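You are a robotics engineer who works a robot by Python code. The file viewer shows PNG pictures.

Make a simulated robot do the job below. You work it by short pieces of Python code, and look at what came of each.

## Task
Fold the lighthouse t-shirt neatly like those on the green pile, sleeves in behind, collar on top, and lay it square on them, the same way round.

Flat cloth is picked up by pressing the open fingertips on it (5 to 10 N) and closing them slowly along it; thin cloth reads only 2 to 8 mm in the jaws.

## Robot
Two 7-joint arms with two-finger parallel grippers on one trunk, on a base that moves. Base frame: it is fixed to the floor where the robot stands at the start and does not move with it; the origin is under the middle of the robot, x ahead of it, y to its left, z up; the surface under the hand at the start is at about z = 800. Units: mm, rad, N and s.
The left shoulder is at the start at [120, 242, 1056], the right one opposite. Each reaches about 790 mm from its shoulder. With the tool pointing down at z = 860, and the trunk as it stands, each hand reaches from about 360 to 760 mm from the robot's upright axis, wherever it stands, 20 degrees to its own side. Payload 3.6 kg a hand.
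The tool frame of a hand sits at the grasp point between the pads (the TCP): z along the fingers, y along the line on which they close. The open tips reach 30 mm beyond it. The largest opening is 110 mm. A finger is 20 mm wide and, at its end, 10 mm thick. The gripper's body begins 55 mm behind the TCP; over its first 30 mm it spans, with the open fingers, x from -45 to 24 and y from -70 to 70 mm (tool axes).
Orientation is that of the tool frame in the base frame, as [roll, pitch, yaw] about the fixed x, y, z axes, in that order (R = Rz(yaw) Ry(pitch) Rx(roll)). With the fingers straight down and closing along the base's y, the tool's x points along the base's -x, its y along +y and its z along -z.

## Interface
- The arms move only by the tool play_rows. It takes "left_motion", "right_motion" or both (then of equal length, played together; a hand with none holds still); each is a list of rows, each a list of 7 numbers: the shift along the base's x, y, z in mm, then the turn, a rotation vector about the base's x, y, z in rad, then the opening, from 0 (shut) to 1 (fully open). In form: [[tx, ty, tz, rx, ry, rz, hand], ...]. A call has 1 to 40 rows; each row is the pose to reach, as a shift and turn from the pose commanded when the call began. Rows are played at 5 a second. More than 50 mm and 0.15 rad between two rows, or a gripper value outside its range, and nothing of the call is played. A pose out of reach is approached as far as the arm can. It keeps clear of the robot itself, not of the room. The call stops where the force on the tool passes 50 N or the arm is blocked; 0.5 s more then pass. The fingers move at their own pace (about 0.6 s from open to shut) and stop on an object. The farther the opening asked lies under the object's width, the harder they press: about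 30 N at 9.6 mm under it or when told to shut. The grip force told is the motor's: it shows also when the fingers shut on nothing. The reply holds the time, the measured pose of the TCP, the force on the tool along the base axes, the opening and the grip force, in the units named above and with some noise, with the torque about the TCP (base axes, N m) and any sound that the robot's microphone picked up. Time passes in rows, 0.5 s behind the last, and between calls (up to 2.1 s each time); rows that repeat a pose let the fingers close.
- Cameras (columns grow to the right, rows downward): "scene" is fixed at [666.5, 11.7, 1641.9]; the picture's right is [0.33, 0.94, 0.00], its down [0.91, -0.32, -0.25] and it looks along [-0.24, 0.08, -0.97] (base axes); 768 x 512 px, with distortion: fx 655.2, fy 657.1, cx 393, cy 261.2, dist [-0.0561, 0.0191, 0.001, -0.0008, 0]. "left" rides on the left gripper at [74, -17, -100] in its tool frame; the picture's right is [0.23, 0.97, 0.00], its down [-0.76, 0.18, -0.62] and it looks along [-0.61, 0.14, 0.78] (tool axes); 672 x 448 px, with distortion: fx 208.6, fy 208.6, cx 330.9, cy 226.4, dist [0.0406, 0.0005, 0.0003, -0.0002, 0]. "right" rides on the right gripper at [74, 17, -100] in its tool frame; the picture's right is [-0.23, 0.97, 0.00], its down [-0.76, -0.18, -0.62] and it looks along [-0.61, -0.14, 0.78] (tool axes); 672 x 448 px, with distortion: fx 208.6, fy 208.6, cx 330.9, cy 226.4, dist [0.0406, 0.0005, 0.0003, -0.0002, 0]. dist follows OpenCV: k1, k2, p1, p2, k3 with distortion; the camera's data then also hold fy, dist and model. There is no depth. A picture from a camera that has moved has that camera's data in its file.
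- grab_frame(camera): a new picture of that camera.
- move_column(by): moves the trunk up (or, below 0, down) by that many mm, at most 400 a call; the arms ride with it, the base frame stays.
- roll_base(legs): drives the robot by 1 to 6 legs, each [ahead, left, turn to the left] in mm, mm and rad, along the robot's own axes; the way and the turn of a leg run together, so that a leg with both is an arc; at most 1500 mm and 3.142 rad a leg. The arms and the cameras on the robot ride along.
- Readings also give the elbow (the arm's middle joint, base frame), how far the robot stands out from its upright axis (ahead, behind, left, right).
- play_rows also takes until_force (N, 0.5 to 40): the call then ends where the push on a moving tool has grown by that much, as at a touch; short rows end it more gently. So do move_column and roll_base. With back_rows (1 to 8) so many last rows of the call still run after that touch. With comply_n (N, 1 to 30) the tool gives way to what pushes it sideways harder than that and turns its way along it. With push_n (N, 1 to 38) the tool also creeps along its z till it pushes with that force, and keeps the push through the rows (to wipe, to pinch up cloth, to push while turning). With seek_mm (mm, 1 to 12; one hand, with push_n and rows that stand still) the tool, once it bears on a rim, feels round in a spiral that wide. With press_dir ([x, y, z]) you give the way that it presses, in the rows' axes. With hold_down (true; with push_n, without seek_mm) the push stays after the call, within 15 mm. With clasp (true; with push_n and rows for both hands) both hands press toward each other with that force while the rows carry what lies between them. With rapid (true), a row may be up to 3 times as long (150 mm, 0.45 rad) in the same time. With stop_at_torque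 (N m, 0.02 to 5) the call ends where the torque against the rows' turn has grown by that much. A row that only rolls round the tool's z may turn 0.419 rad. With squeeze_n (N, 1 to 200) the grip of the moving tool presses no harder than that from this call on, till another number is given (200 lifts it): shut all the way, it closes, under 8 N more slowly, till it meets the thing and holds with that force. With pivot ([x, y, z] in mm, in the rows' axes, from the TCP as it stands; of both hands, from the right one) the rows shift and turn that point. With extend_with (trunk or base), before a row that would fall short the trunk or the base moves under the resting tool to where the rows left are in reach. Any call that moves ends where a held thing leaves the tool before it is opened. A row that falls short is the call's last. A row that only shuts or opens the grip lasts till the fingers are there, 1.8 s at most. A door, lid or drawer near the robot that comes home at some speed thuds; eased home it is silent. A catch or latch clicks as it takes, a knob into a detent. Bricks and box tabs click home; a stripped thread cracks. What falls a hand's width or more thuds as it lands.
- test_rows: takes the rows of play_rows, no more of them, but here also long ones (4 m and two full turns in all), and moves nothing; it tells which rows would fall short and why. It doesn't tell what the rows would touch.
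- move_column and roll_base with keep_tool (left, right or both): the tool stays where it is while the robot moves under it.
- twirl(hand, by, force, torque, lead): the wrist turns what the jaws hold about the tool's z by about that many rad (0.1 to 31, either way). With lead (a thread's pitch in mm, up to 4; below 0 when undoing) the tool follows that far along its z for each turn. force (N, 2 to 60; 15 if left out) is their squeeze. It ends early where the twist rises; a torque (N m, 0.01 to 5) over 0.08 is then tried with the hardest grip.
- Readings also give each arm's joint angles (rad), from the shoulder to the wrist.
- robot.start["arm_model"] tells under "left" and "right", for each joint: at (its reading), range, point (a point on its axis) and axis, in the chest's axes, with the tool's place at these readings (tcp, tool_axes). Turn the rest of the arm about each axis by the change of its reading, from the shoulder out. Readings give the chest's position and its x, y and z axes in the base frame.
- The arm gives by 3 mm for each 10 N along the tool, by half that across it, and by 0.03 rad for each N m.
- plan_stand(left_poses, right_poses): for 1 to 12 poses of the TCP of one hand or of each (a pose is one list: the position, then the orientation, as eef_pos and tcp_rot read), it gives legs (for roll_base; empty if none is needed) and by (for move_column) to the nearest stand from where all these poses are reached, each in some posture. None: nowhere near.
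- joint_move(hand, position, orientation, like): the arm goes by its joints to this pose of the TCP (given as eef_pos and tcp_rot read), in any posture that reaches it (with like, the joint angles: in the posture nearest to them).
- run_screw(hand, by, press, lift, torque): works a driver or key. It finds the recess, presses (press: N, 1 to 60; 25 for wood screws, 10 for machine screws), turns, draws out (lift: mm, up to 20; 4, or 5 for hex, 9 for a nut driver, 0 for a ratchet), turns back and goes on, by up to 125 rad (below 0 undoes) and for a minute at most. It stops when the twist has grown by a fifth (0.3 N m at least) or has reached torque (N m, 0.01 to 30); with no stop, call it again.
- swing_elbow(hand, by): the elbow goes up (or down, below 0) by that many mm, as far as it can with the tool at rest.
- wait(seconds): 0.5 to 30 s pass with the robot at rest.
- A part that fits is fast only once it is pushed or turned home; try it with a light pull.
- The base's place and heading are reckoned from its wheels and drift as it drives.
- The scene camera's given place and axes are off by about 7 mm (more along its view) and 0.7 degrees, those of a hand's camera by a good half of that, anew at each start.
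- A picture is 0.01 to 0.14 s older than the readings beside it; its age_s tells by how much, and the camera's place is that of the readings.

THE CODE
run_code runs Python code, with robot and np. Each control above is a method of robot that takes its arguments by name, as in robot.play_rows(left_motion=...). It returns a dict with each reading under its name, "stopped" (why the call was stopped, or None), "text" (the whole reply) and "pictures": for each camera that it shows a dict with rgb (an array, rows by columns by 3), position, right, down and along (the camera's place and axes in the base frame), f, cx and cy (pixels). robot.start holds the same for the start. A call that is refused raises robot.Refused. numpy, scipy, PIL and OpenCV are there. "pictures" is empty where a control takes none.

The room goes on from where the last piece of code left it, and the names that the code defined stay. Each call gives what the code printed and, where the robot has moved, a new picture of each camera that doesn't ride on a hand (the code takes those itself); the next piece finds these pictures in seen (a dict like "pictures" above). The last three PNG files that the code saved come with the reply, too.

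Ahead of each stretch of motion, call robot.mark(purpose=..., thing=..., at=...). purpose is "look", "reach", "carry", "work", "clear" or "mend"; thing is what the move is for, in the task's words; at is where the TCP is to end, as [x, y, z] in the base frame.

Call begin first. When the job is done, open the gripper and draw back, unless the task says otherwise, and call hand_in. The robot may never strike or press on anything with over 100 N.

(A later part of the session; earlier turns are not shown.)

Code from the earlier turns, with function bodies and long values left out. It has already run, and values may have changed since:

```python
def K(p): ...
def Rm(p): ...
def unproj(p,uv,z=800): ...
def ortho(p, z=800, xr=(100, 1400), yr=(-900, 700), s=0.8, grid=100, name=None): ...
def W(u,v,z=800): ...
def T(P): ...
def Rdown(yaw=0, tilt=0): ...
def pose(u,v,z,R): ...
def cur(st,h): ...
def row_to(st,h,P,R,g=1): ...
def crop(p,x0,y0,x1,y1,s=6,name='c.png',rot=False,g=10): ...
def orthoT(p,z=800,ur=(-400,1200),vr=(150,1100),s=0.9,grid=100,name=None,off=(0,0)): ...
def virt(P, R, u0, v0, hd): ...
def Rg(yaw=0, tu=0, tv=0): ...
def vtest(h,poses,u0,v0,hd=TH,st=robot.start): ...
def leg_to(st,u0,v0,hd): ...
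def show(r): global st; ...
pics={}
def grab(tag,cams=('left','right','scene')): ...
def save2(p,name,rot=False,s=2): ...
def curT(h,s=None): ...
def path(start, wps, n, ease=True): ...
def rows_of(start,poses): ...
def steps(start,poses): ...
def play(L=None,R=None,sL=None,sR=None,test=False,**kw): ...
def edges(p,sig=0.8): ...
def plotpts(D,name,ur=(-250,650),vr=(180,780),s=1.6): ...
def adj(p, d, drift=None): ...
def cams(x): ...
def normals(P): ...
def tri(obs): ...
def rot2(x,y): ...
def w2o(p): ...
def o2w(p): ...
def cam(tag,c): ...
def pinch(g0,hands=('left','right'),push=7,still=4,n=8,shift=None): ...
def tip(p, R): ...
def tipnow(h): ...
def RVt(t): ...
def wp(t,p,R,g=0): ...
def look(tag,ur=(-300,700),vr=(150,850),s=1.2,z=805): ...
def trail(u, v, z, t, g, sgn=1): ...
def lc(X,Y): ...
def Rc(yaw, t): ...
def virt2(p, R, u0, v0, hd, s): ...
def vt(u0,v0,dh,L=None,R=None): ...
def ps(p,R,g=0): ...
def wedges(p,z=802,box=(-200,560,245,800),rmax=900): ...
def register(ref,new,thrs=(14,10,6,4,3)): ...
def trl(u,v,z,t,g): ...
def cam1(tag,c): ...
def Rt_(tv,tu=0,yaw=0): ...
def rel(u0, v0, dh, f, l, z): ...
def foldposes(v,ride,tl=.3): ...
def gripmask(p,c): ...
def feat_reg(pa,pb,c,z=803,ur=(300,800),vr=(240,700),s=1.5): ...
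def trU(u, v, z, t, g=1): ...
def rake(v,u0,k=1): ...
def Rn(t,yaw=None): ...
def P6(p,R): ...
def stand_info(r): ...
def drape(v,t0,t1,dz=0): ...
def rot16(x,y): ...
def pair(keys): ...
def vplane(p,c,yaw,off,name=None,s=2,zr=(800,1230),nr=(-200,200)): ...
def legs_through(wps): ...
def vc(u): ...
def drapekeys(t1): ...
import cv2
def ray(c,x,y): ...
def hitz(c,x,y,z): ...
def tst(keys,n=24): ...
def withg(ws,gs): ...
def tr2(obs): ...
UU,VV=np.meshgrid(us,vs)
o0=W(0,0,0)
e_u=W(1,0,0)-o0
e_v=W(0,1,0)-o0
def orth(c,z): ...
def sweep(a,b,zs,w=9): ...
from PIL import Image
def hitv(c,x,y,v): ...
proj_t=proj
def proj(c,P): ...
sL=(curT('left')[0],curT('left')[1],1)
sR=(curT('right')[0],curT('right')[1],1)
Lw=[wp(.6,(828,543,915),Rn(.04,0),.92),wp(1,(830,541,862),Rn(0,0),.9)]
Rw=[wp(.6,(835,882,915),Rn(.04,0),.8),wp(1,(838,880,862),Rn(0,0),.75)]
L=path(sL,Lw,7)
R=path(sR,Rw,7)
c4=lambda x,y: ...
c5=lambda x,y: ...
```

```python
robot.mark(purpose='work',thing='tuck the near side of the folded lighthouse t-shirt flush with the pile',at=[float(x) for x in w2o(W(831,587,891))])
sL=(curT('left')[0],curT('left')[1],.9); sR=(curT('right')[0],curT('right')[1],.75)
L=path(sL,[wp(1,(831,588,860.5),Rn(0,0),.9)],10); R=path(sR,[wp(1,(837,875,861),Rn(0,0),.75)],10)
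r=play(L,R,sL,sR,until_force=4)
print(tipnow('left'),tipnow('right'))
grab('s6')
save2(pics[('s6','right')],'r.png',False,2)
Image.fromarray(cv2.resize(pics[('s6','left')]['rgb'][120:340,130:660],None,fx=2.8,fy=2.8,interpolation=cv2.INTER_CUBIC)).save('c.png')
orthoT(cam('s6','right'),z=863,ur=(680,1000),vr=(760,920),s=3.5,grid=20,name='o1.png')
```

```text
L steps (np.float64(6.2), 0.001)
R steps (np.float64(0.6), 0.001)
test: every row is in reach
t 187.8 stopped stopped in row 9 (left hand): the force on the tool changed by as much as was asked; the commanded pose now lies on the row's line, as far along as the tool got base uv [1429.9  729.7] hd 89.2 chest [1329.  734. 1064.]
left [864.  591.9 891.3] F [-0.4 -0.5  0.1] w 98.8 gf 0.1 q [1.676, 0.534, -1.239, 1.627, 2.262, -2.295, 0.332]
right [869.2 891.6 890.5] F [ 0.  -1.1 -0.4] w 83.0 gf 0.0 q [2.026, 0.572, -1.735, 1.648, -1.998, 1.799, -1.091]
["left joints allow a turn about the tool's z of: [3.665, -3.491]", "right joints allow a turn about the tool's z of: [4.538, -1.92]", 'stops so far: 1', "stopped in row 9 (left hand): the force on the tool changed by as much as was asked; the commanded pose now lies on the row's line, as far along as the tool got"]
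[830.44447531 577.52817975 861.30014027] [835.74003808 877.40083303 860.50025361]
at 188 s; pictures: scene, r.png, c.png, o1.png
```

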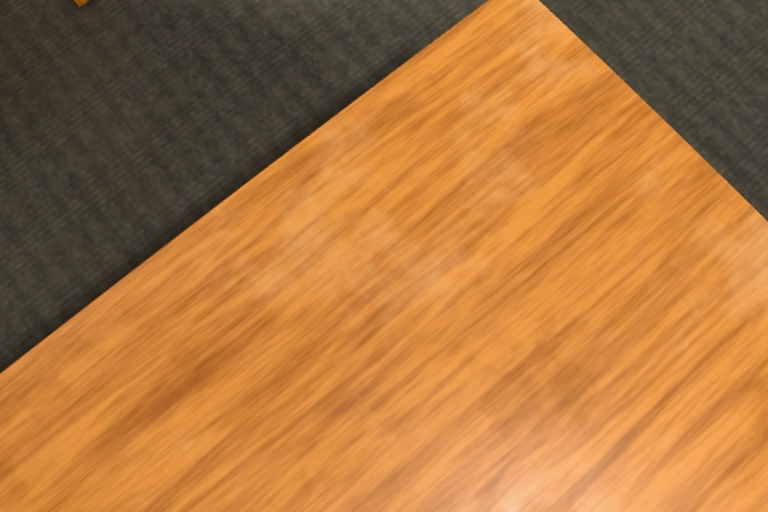

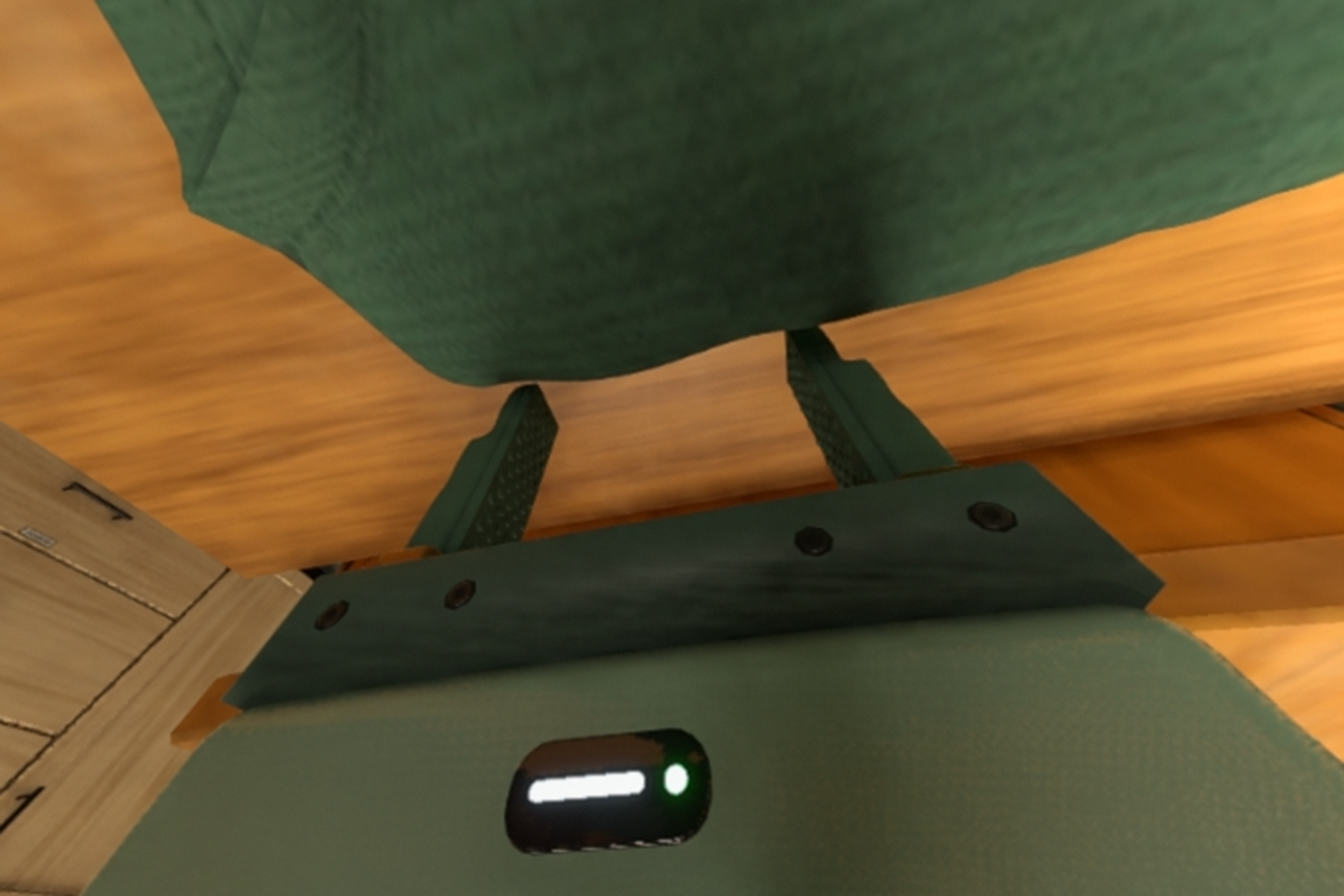

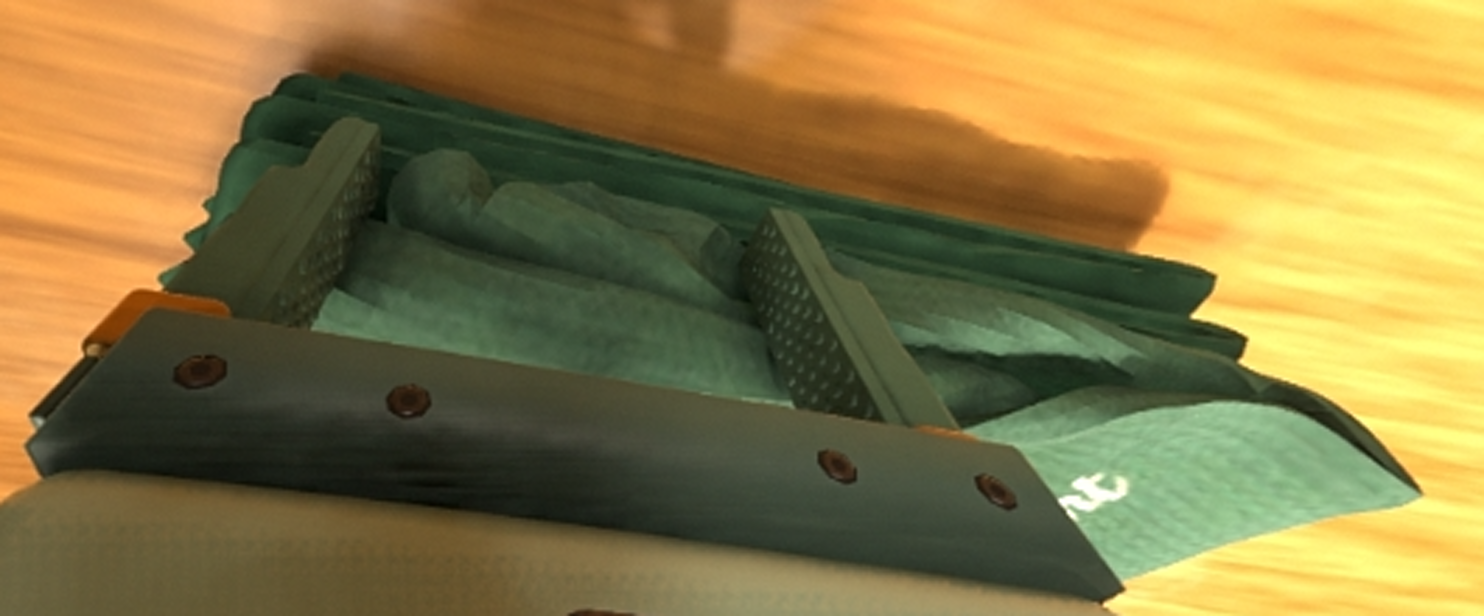

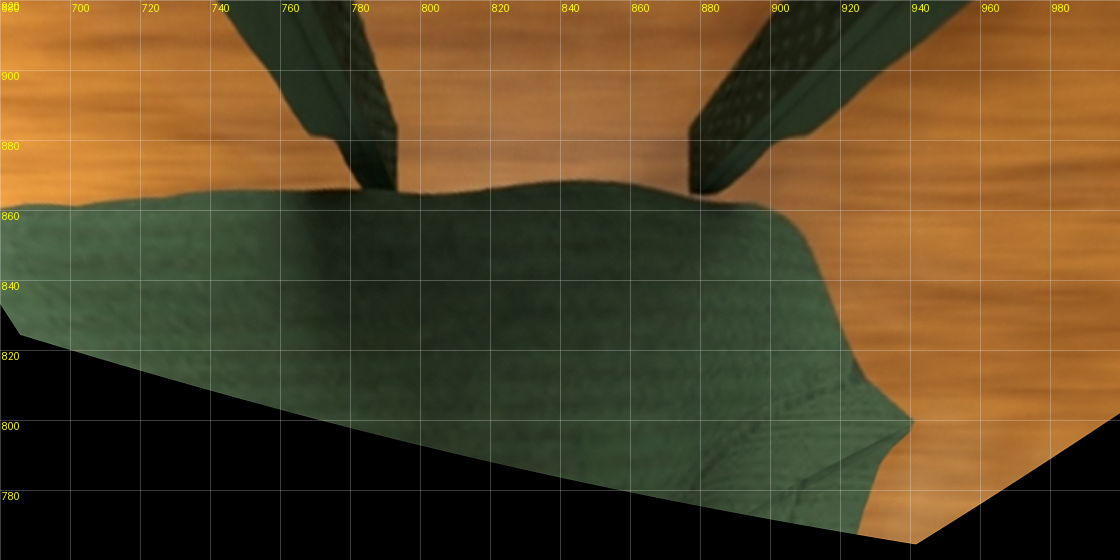

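```python
robot.mark(purpose='work',thing='tuck the near side of the folded lighthouse t-shirt flush with the pile',at=[float(x) for x in w2o(W(831,589,897))])
sL=(curT('left')[0],curT('left')[1],.9)
L=path(sL,[wp(.4,(830.5,578,866.5),Rn(0,0),.9),wp(1,(830.5,589,867),Rn(0,0),.9)],5)
r=play(L,None,sL,None,until_force=4)
print(tipnow('left'),tipnow('right'))
grab('s7')
Image.fromarray(cv2.resize(pics[('s7','left')]['rgb'][120:340,130:660],None,fx=2.8,fy=2.8,interpolation=cv2.INTER_CUBIC)).save('c.png')
orthoT(cam('s7','right'),z=863,ur=(680,1000),vr=(760,920),s=3.5,grid=20,name='o1.png')
```

```text
L steps (np.float64(4.8), 0.002)
test: every row is in reach
t 189.2 stopped None base uv [1430.   729.6] hd 89.2 chest [1329.  734. 1064.]
left [863.5 600.9 898. ] F [ 0.3  0.6 -0.2] w 98.8 gf 0.0 q [1.696, 0.51, -1.253, 1.618, 2.278, -2.295, 0.344]
right [869.  891.3 890.4] F [-0.3 -0.2 -0.5] w 83.0 gf 0.1 q [2.026, 0.572, -1.735, 1.648, -1.998, 1.799, -1.091]
["left joints allow a turn about the tool's z of: [3.665, -3.491]", 'stops so far: 1']
[830.03241354 586.48136305 868.00027805] [835.59507803 877.02802398 860.40025361]
at 189 s; pictures: scene, c.png, o1.png
```

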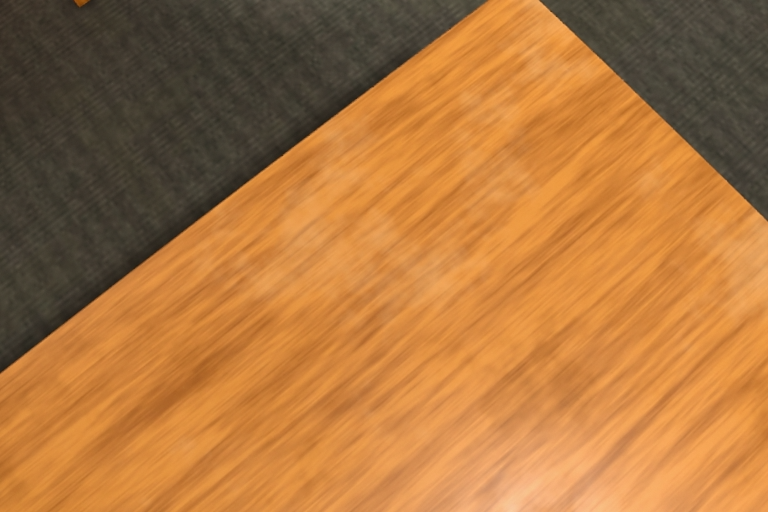

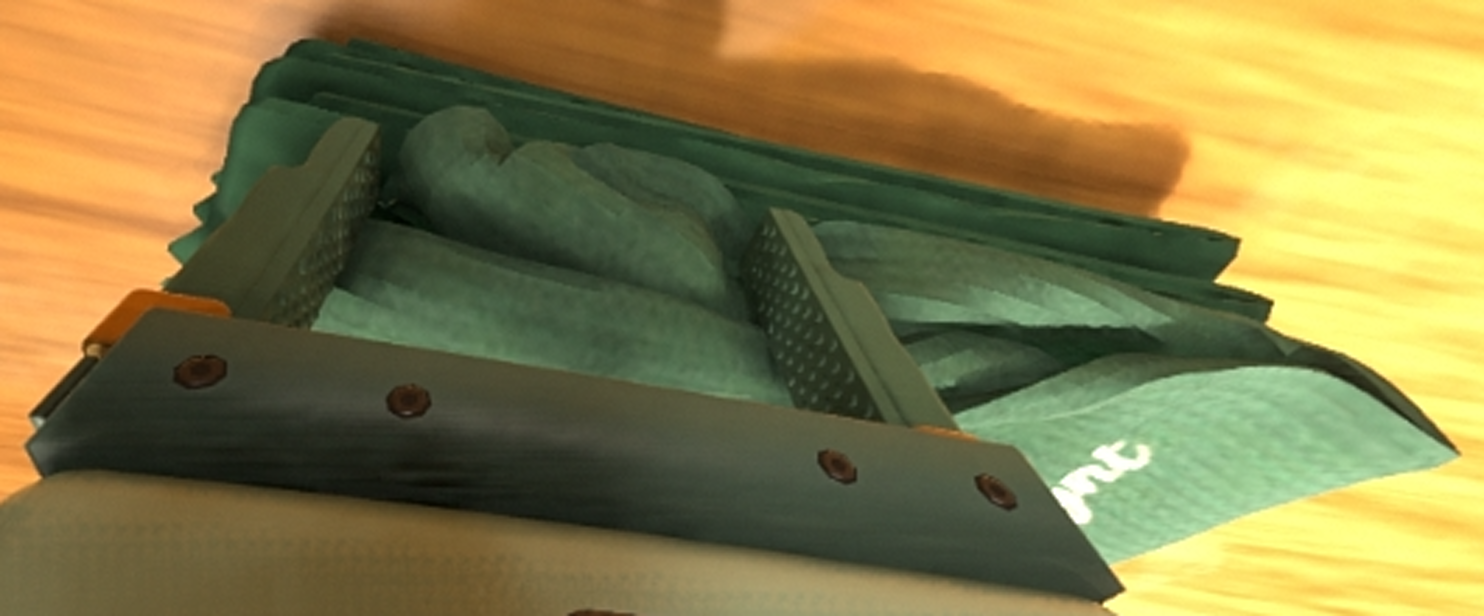

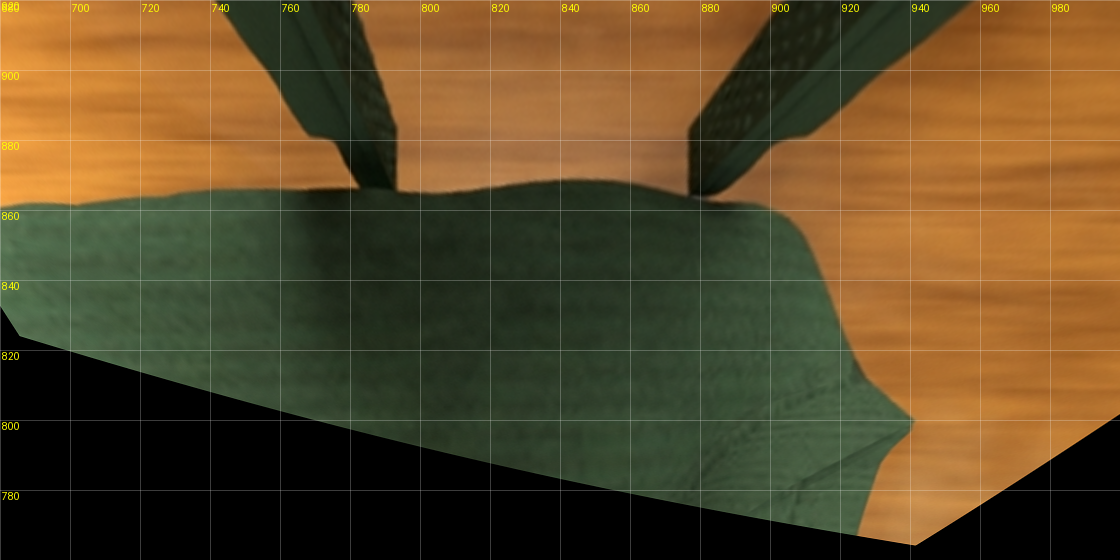

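```python
robot.mark(purpose='reach',thing='hem bulge at the near side of the folded lighthouse t-shirt',at=[float(x) for x in w2o(W(832,545,895))])
sL=(curT('left')[0],curT('left')[1],.9)
L=path(sL,[wp(.7,(830.5,549,868),Rn(0,0),.9),wp(1,(832,545,865),Rn(0,0),.32)],7)
print(np.round(rows_of(sL,L),2))
r=play(L,None,sL,None)
print(tipnow('left'),tipnow('right'))
grab('s8')
Image.fromarray(cv2.resize(pics[('s8','left')]['rgb'][120:340,130:660],None,fx=2.8,fy=2.8,interpolation=cv2.INTER_CUBIC)).save('c.png')
orthoT(cam('s8','left'),z=866,ur=(600,980),vr=(530,630),s=3.5,grid=20,name='o1.png')
orthoT(cam('s5','left'),z=866,ur=(600,980),vr=(530,630),s=3.5,grid=20,name='o2.png')
```

```text
[[-6.960e+00 -2.710e+00  0.000e+00  0.000e+00 -0.000e+00  0.000e+00
   9.000e-01]
 [-1.629e+01 -6.390e+00  0.000e+00  0.000e+00 -0.000e+00  0.000e+00
   9.000e-01]
 [-2.544e+01 -1.007e+01  0.000e+00  0.000e+00 -0.000e+00  0.000e+00
   9.000e-01]
 [-3.228e+01 -1.294e+01  0.000e+00  0.000e+00 -0.000e+00  0.000e+00
   9.000e-01]
 [-3.593e+01 -1.469e+01 -2.000e-01  0.000e+00 -0.000e+00  1.000e-02
   7.800e-01]
 [-3.771e+01 -1.618e+01 -1.710e+00  0.000e+00 -0.000e+00  1.000e-02
   5.000e-01]
 [-3.804e+01 -1.695e+01 -3.000e+00  0.000e+00 -0.000e+00  1.000e-02
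   3.200e-01]]
L steps (np.float64(10.0), 0.002)
test: every row is in reach
t 190.9 stopped None base uv [1430.   729.6] hd 89.2 chest [1329.  734. 1064.]
left [867.9 561.2 895.8] F [-0.   1.  -0.1] w 34.6 gf 0.2 q [1.669, 0.623, -1.223, 1.672, 2.278, -2.283, 0.283]
right [869.1 891.3 890.4] F [-0.7 -0.5 -0.1] w 83.0 gf 0.2 q [2.025, 0.572, -1.735, 1.648, -1.998, 1.799, -1.091]
["left joints allow a turn about the tool's z of: [3.665, -3.491]", 'stops so far: 1']
[834.35321291 547.20992782 865.80125304] [835.7245203  877.08498623 860.40025361]
at 191 s; pictures: scene, c.png, o1.png, o2.png
```

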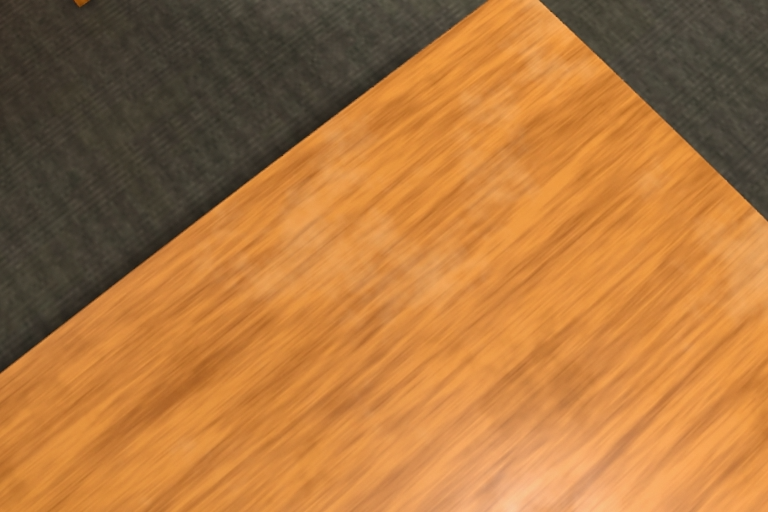

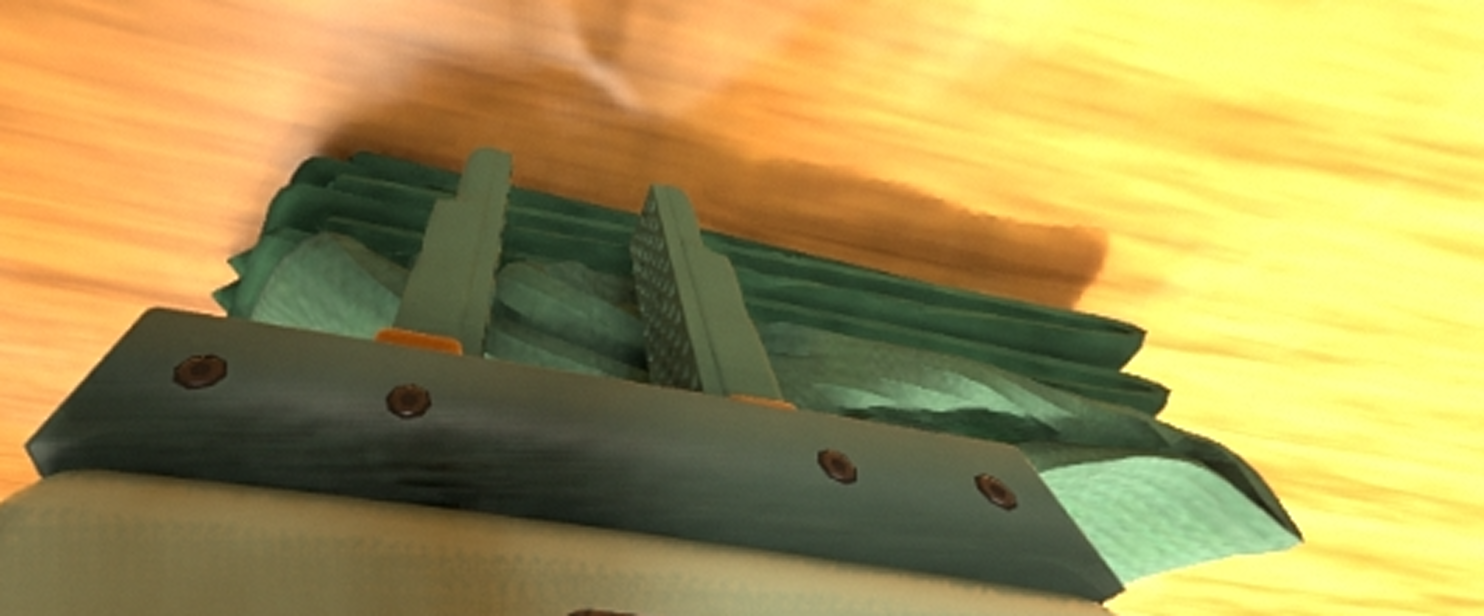

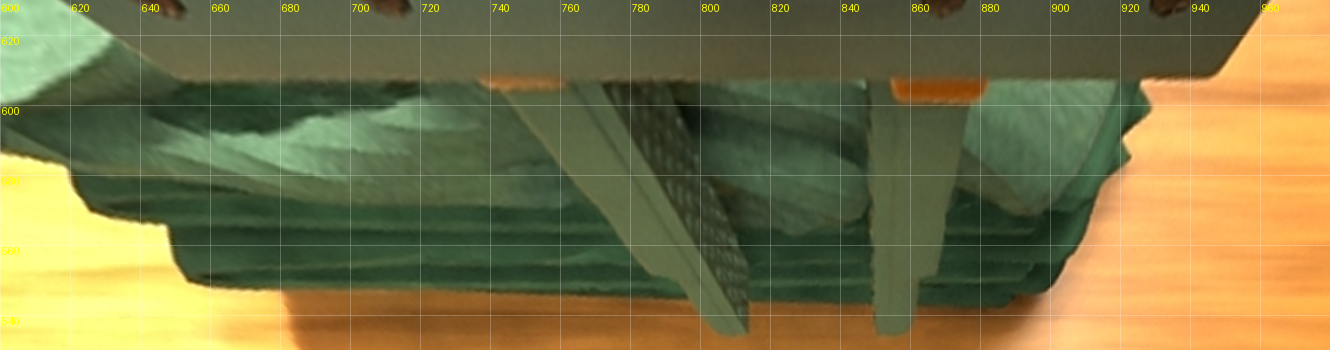

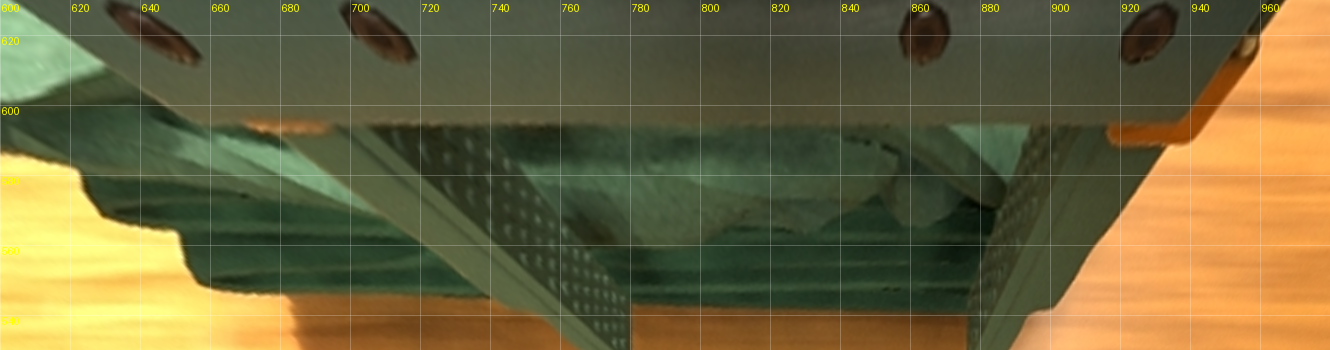

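```python
robot.mark(purpose='work',thing='tuck the hem bulge of the folded lighthouse t-shirt flush with the pile',at=[float(x) for x in w2o(W(836,588,896))])
sL=(curT('left')[0],curT('left')[1],.32)
L=path(sL,[wp(1,(836,588,866),Rn(0,0),.27)],8)
r=play(L,None,sL,None,until_force=4)
print(tipnow('left'))
grab('s9')
Image.fromarray(cv2.resize(pics[('s9','left')]['rgb'][120:340,130:660],None,fx=2.8,fy=2.8,interpolation=cv2.INTER_CUBIC)).save('c.png')
robot.mark(purpose='clear',thing='folded lighthouse t-shirt on the green pile',at=[float(x) for x in w2o(W(830,600,1100))])
sL=(curT('left')[0],curT('left')[1],.27); sR=(curT('right')[0],curT('right')[1],.75)
Lw=[wp(.25,(836,552,870),Rn(0,0),.27),wp(.5,(834,547,925),Rn(0.06,0),.5),wp(1,(800,595,1075),Rn(.36,0),1)]
Rw=[wp(.25,(836,888,868),Rn(0,0),.75),wp(.5,(834,888,925),Rn(0.06,0),.85),wp(1,(800,840,1075),Rn(.36,0),1)]
L=path(sL,Lw,13); R=path(sR,Rw,13)
r=play(L,R,sL,sR)
print(tipnow('left'),tipnow('right'))
grab('e1')
orthoT(cam('e1','right'),z=875,ur=(540,1000),vr=(660,920),s=2.6,grid=20,name='o1.png')
orthoT(cam('e1','left'),z=872,ur=(540,1000),vr=(520,900),s=2.6,grid=20,name='o3.png')
for h in('left','right'): print(h,np.round(T(cam('e1',h)['position'])))
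```

```text
L steps (np.float64(6.5), 0.001)
test: every row is in reach
t 193.4 stopped None base uv [1430.   729.6] hd 89.2 chest [1329.  734. 1064.]
left [868.2 600.6 894.9] F [ 0.3  0.2 -0.8] w 30.2 gf 0.2 q [1.702, 0.525, -1.271, 1.644, 2.271, -2.265, 0.349]
right [869.1 891.2 890.4] F [ 0.5  0.8 -0.1] w 83.0 gf 0.1 q [2.026, 0.572, -1.735, 1.648, -1.998, 1.799, -1.091]
["left joints allow a turn about the tool's z of: [3.665, -3.491]", 'stops so far: 1']
[834.70467135 586.21570328 864.90006527]
L steps (np.float64(27.6), 0.058)
R steps (np.float64(27.6), 0.058)
test: every row is in reach
t 196.9 stopped None base uv [1430.   729.6] hd 89.2 chest [1328.  735. 1062.]
left [ 843.2  610.9 1102.9] F [ 0.2  0.6 -0.1] w 109.9 gf 0.1 q [2.142, 0.457, -1.234, 1.545, 2.4, -2.402, 0.417]
right [ 844.   856.8 1104.9] F [ 0.   0.1 -0.1] w 108.6 gf 0.1 q [2.419, 0.456, -1.642, 1.51, -2.014, 1.948, -1.169]
["left joints allow a turn about the tool's z of: [3.665, -3.491]", "right joints allow a turn about the tool's z of: [4.538, -1.92]", 'stops so far: 1']
[ 799.1177438   596.54620349 1074.80847468] [ 800.22506925  842.40581966 1076.75608444]
left [ 866.  521. 1198.]
right [ 829.  771. 1203.]
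at 197 s; pictures: scene, c.png, o1.png, o3.png
```

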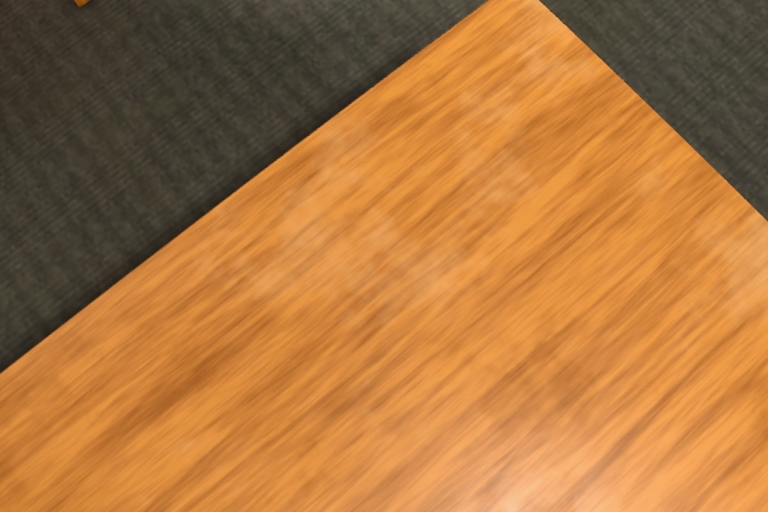

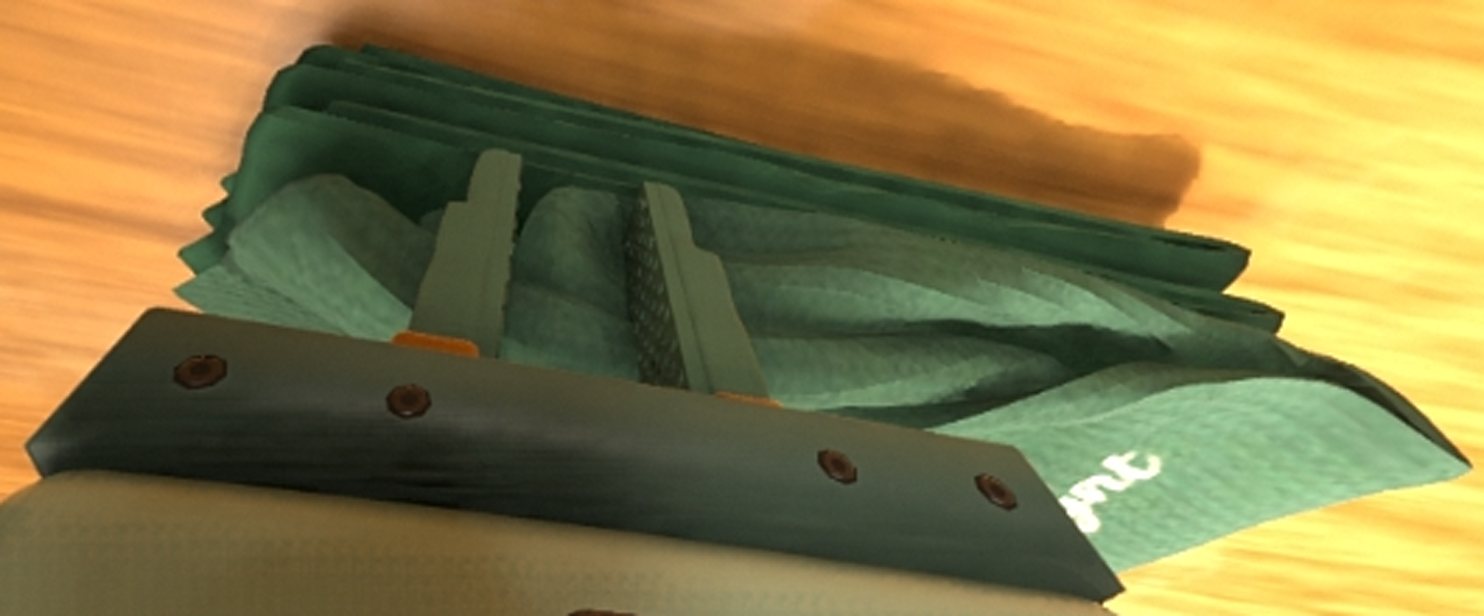

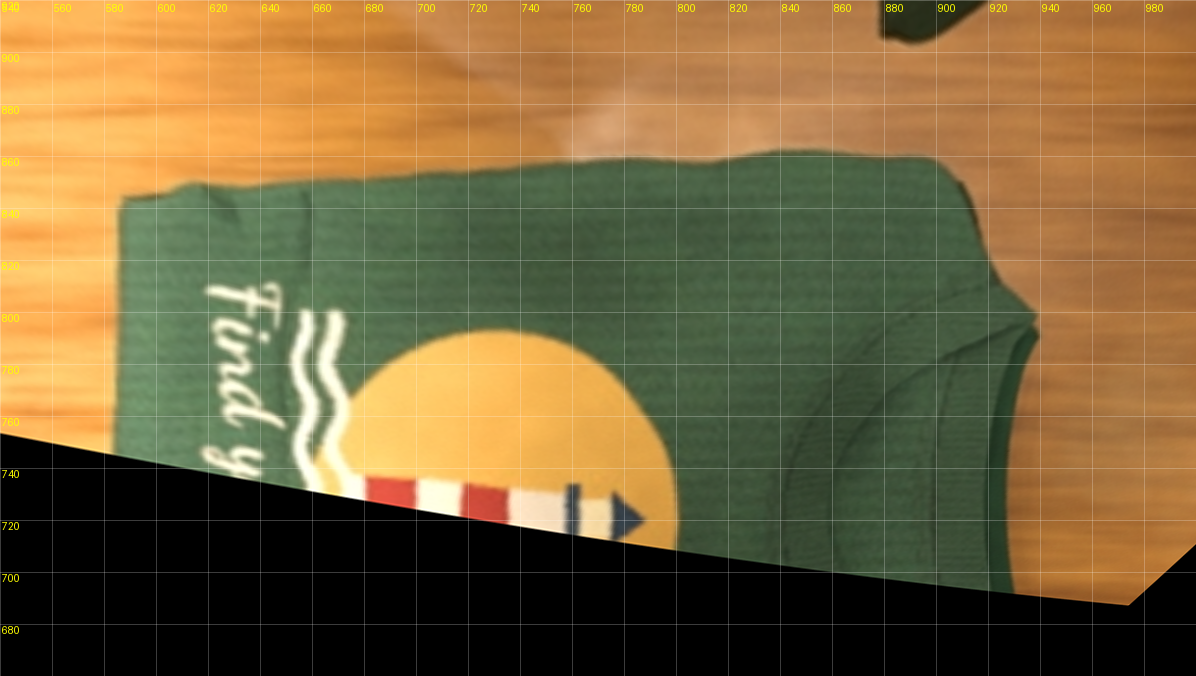

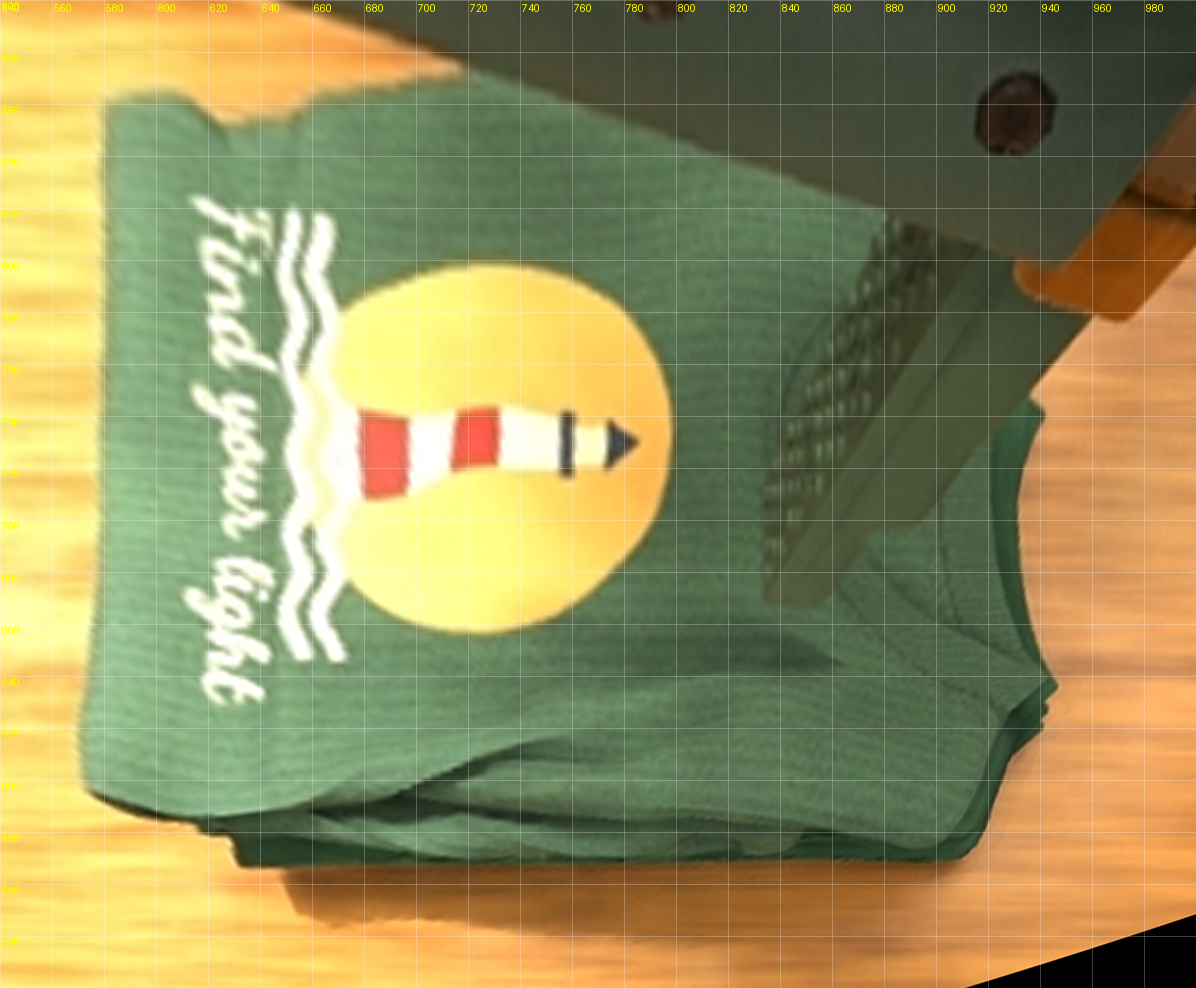

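```python
robot.mark(purpose='clear',thing='folded lighthouse t-shirt on the green pile',at=[float(x) for x in w2o(W(1010,595,1110))])
sL=(curT('left')[0],curT('left')[1],1); sR=(curT('right')[0],curT('right')[1],1)
L=path(sL,[wp(1,(1000,595,1090),Rn(.52,0),1)],8); R=path(sR,[wp(1,(1000,835,1090),Rn(.52,0),1)],8)
r=play(L,R,sL,sR)
print(tipnow('left'),tipnow('right'))
grab('e2')
save2(pics[('e2','left')],'l.png',False,2); save2(pics[('e2','right')],'r.png',False,2)
S1=sweep.__globals__  # keep helper
def orth(c,z):
    P=o0+UU[...,None]*e_u+VV[...,None]*e_v+np.array([0,0,z])
    x,y=proj_t(c,P); g=c['rgb'].astype(np.float32).mean(2)
    return cv2.remap(np.log(g+5),x.astype(np.float32),y.astype(np.float32),cv2.INTER_CUBIC,borderValue=np.nan)
zs=np.arange(845,920,1.0)
S=sweep(cam('e1','left'),cam('e2','left'),zs)
Z=zs[S.argmax(0)]; Q=S.max(0)
print('u:',list(range(610,931,30)))
for v in range(840,570,-20):
    print(v,' '.join(('%4d'%Z[900-v,u-570] if Q[900-v,u-570]>.55 else '   .') for u in range(610,931,30)))
orthoT(cam('e2','left'),z=872,ur=(540,1000),vr=(520,900),s=2.6,grid=20,name='o3.png')
```

```text
L steps (np.float64(32.3), 0.025)
R steps (np.float64(32.2), 0.026)
test: every row is in reach
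t 199.0 stopped None base uv [1430.   729.6] hd 89.2 chest [1328.  735. 1062.]
left [1048.8  608.  1116.5] F [-0.9 -0.1 -0.3] w 109.9 gf 0.1 q [2.524, 0.651, -1.283, 2.295, 2.704, -2.222, 0.927]
right [1050.6  845.4 1113.8] F [-1.4 -0.4  0.1] w 108.6 gf 0.1 q [2.592, 0.606, -1.37, 2.276, -1.941, 2.086, -0.585]
["left joints allow a turn about the tool's z of: [4.189, -2.443]", "right joints allow a turn about the tool's z of: [4.014, -2.443]", 'stops so far: 1']
[1000.34044028  593.54775511 1090.48921136] [1002.16123294  830.88876564 1087.87936607]
u: [610, 640, 670, 700, 730, 760, 790, 820, 850, 880, 910]
840  891  882  891  891    .    .    .    .    .    .    .
820  890  881  894  895  863  887    .    .    .    .    .
800  887  882  893  883  867  877  886    .    .    .    .
780  883    .  891  887  889  880  885    .    .    .    .
760  879    .  889  888  888  884  887  888    .    .    .
740  876    .  887  880  887  884  887  888    .    .    .
720  873    .  880  880  887  884  886  889    .    .  860
700  874    .  884  880  887  885  889  890    .    .  860
680  879    .  885  884  886  891  891  890    .  865  860
660  879  866  887  885  888  891  892  885  878    .  861
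640  879    .  886  884  889  891  889  896  881    .  862
620  878  877  884    .  900  902  892  899  894    .    .
600  878    .  893  894  899  902  902  889  894  885    .
580    .  845  852  868  867  873  893  865  876  876    .
at 199 s; pictures: scene, l.png, r.png, o3.png
```

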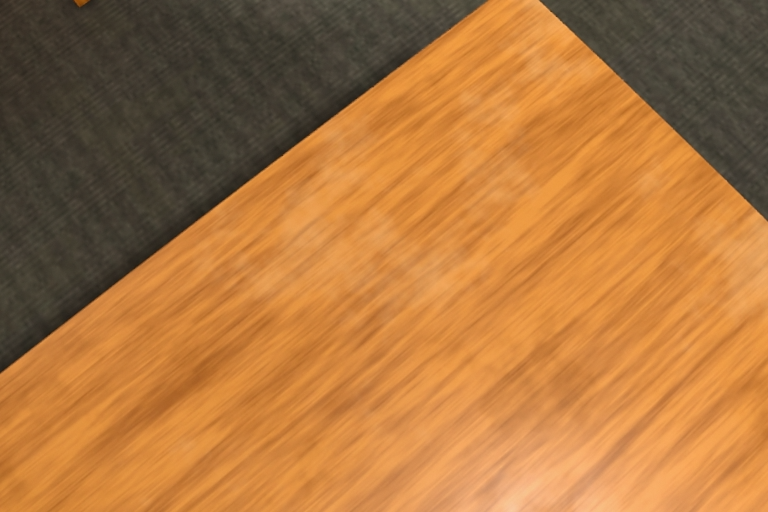

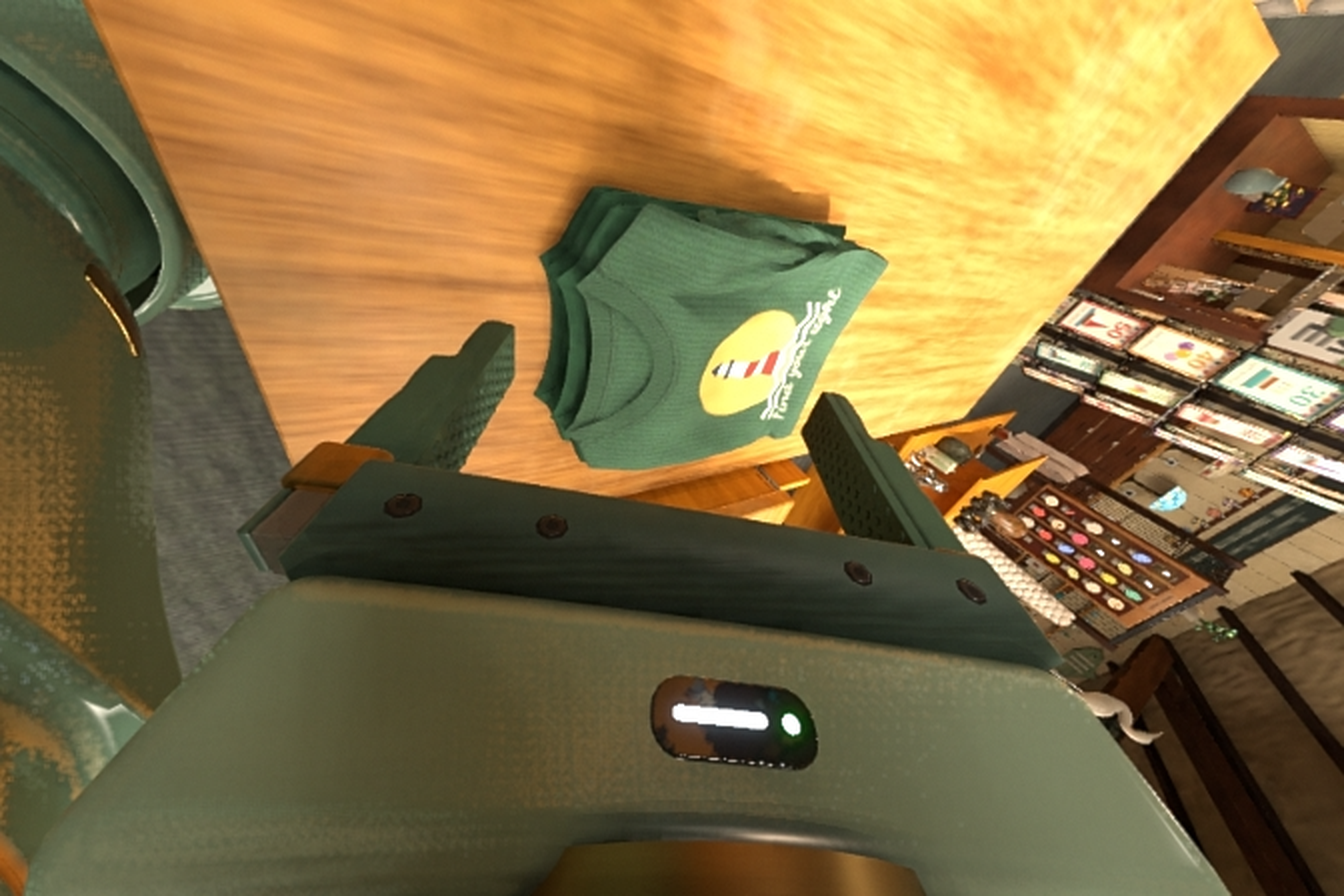

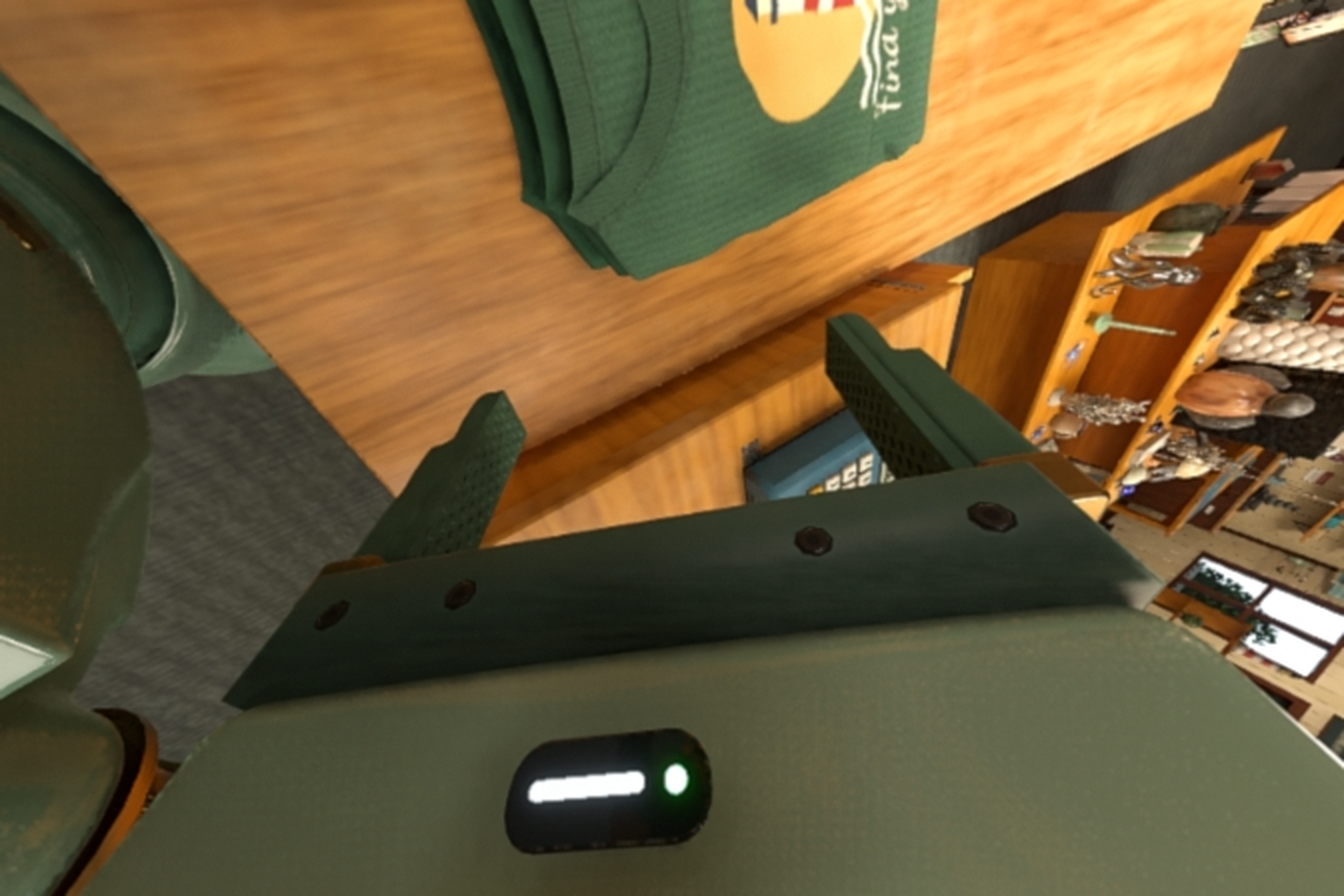

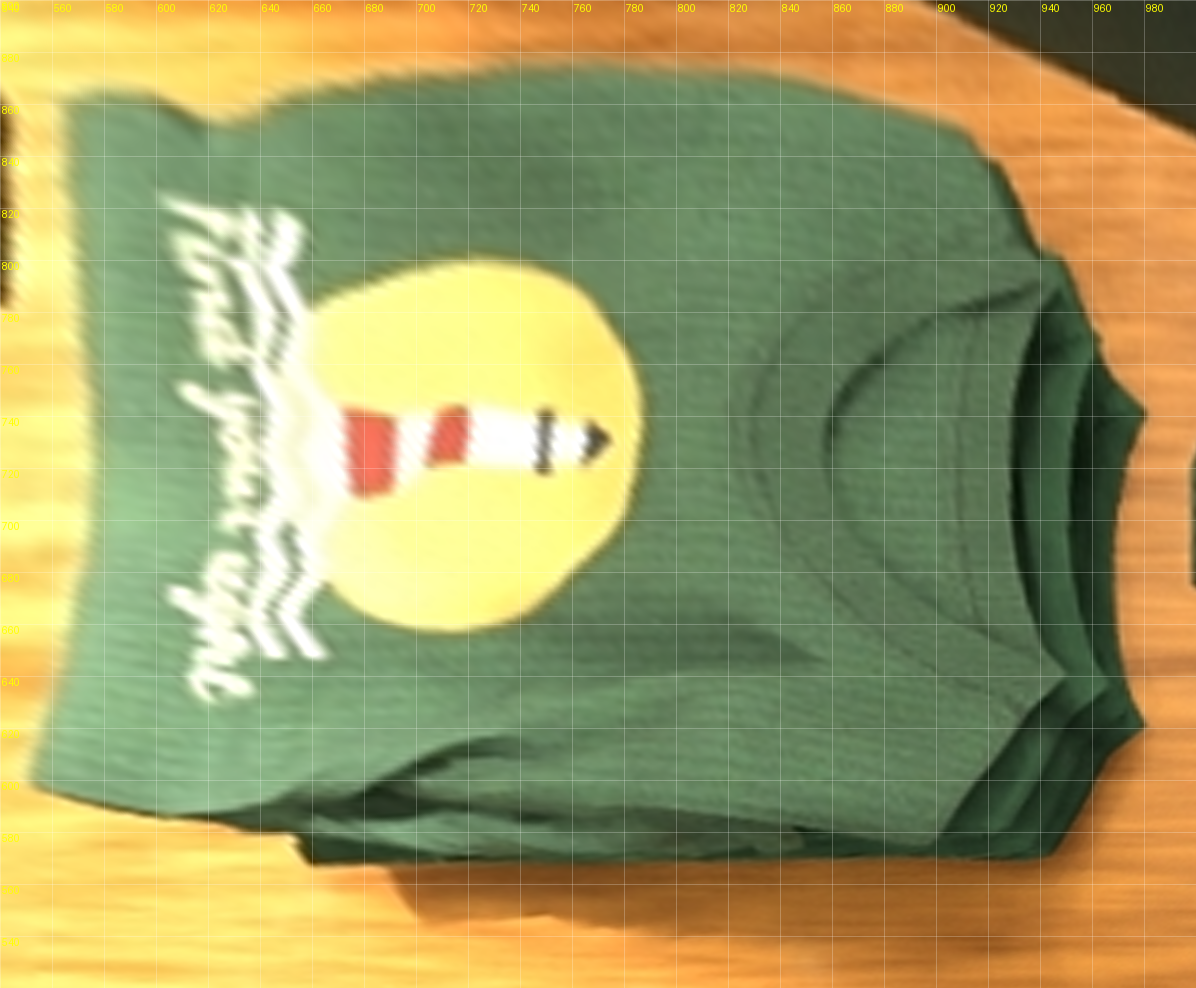

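Request:
hand_in()

```text
Handed in.
```

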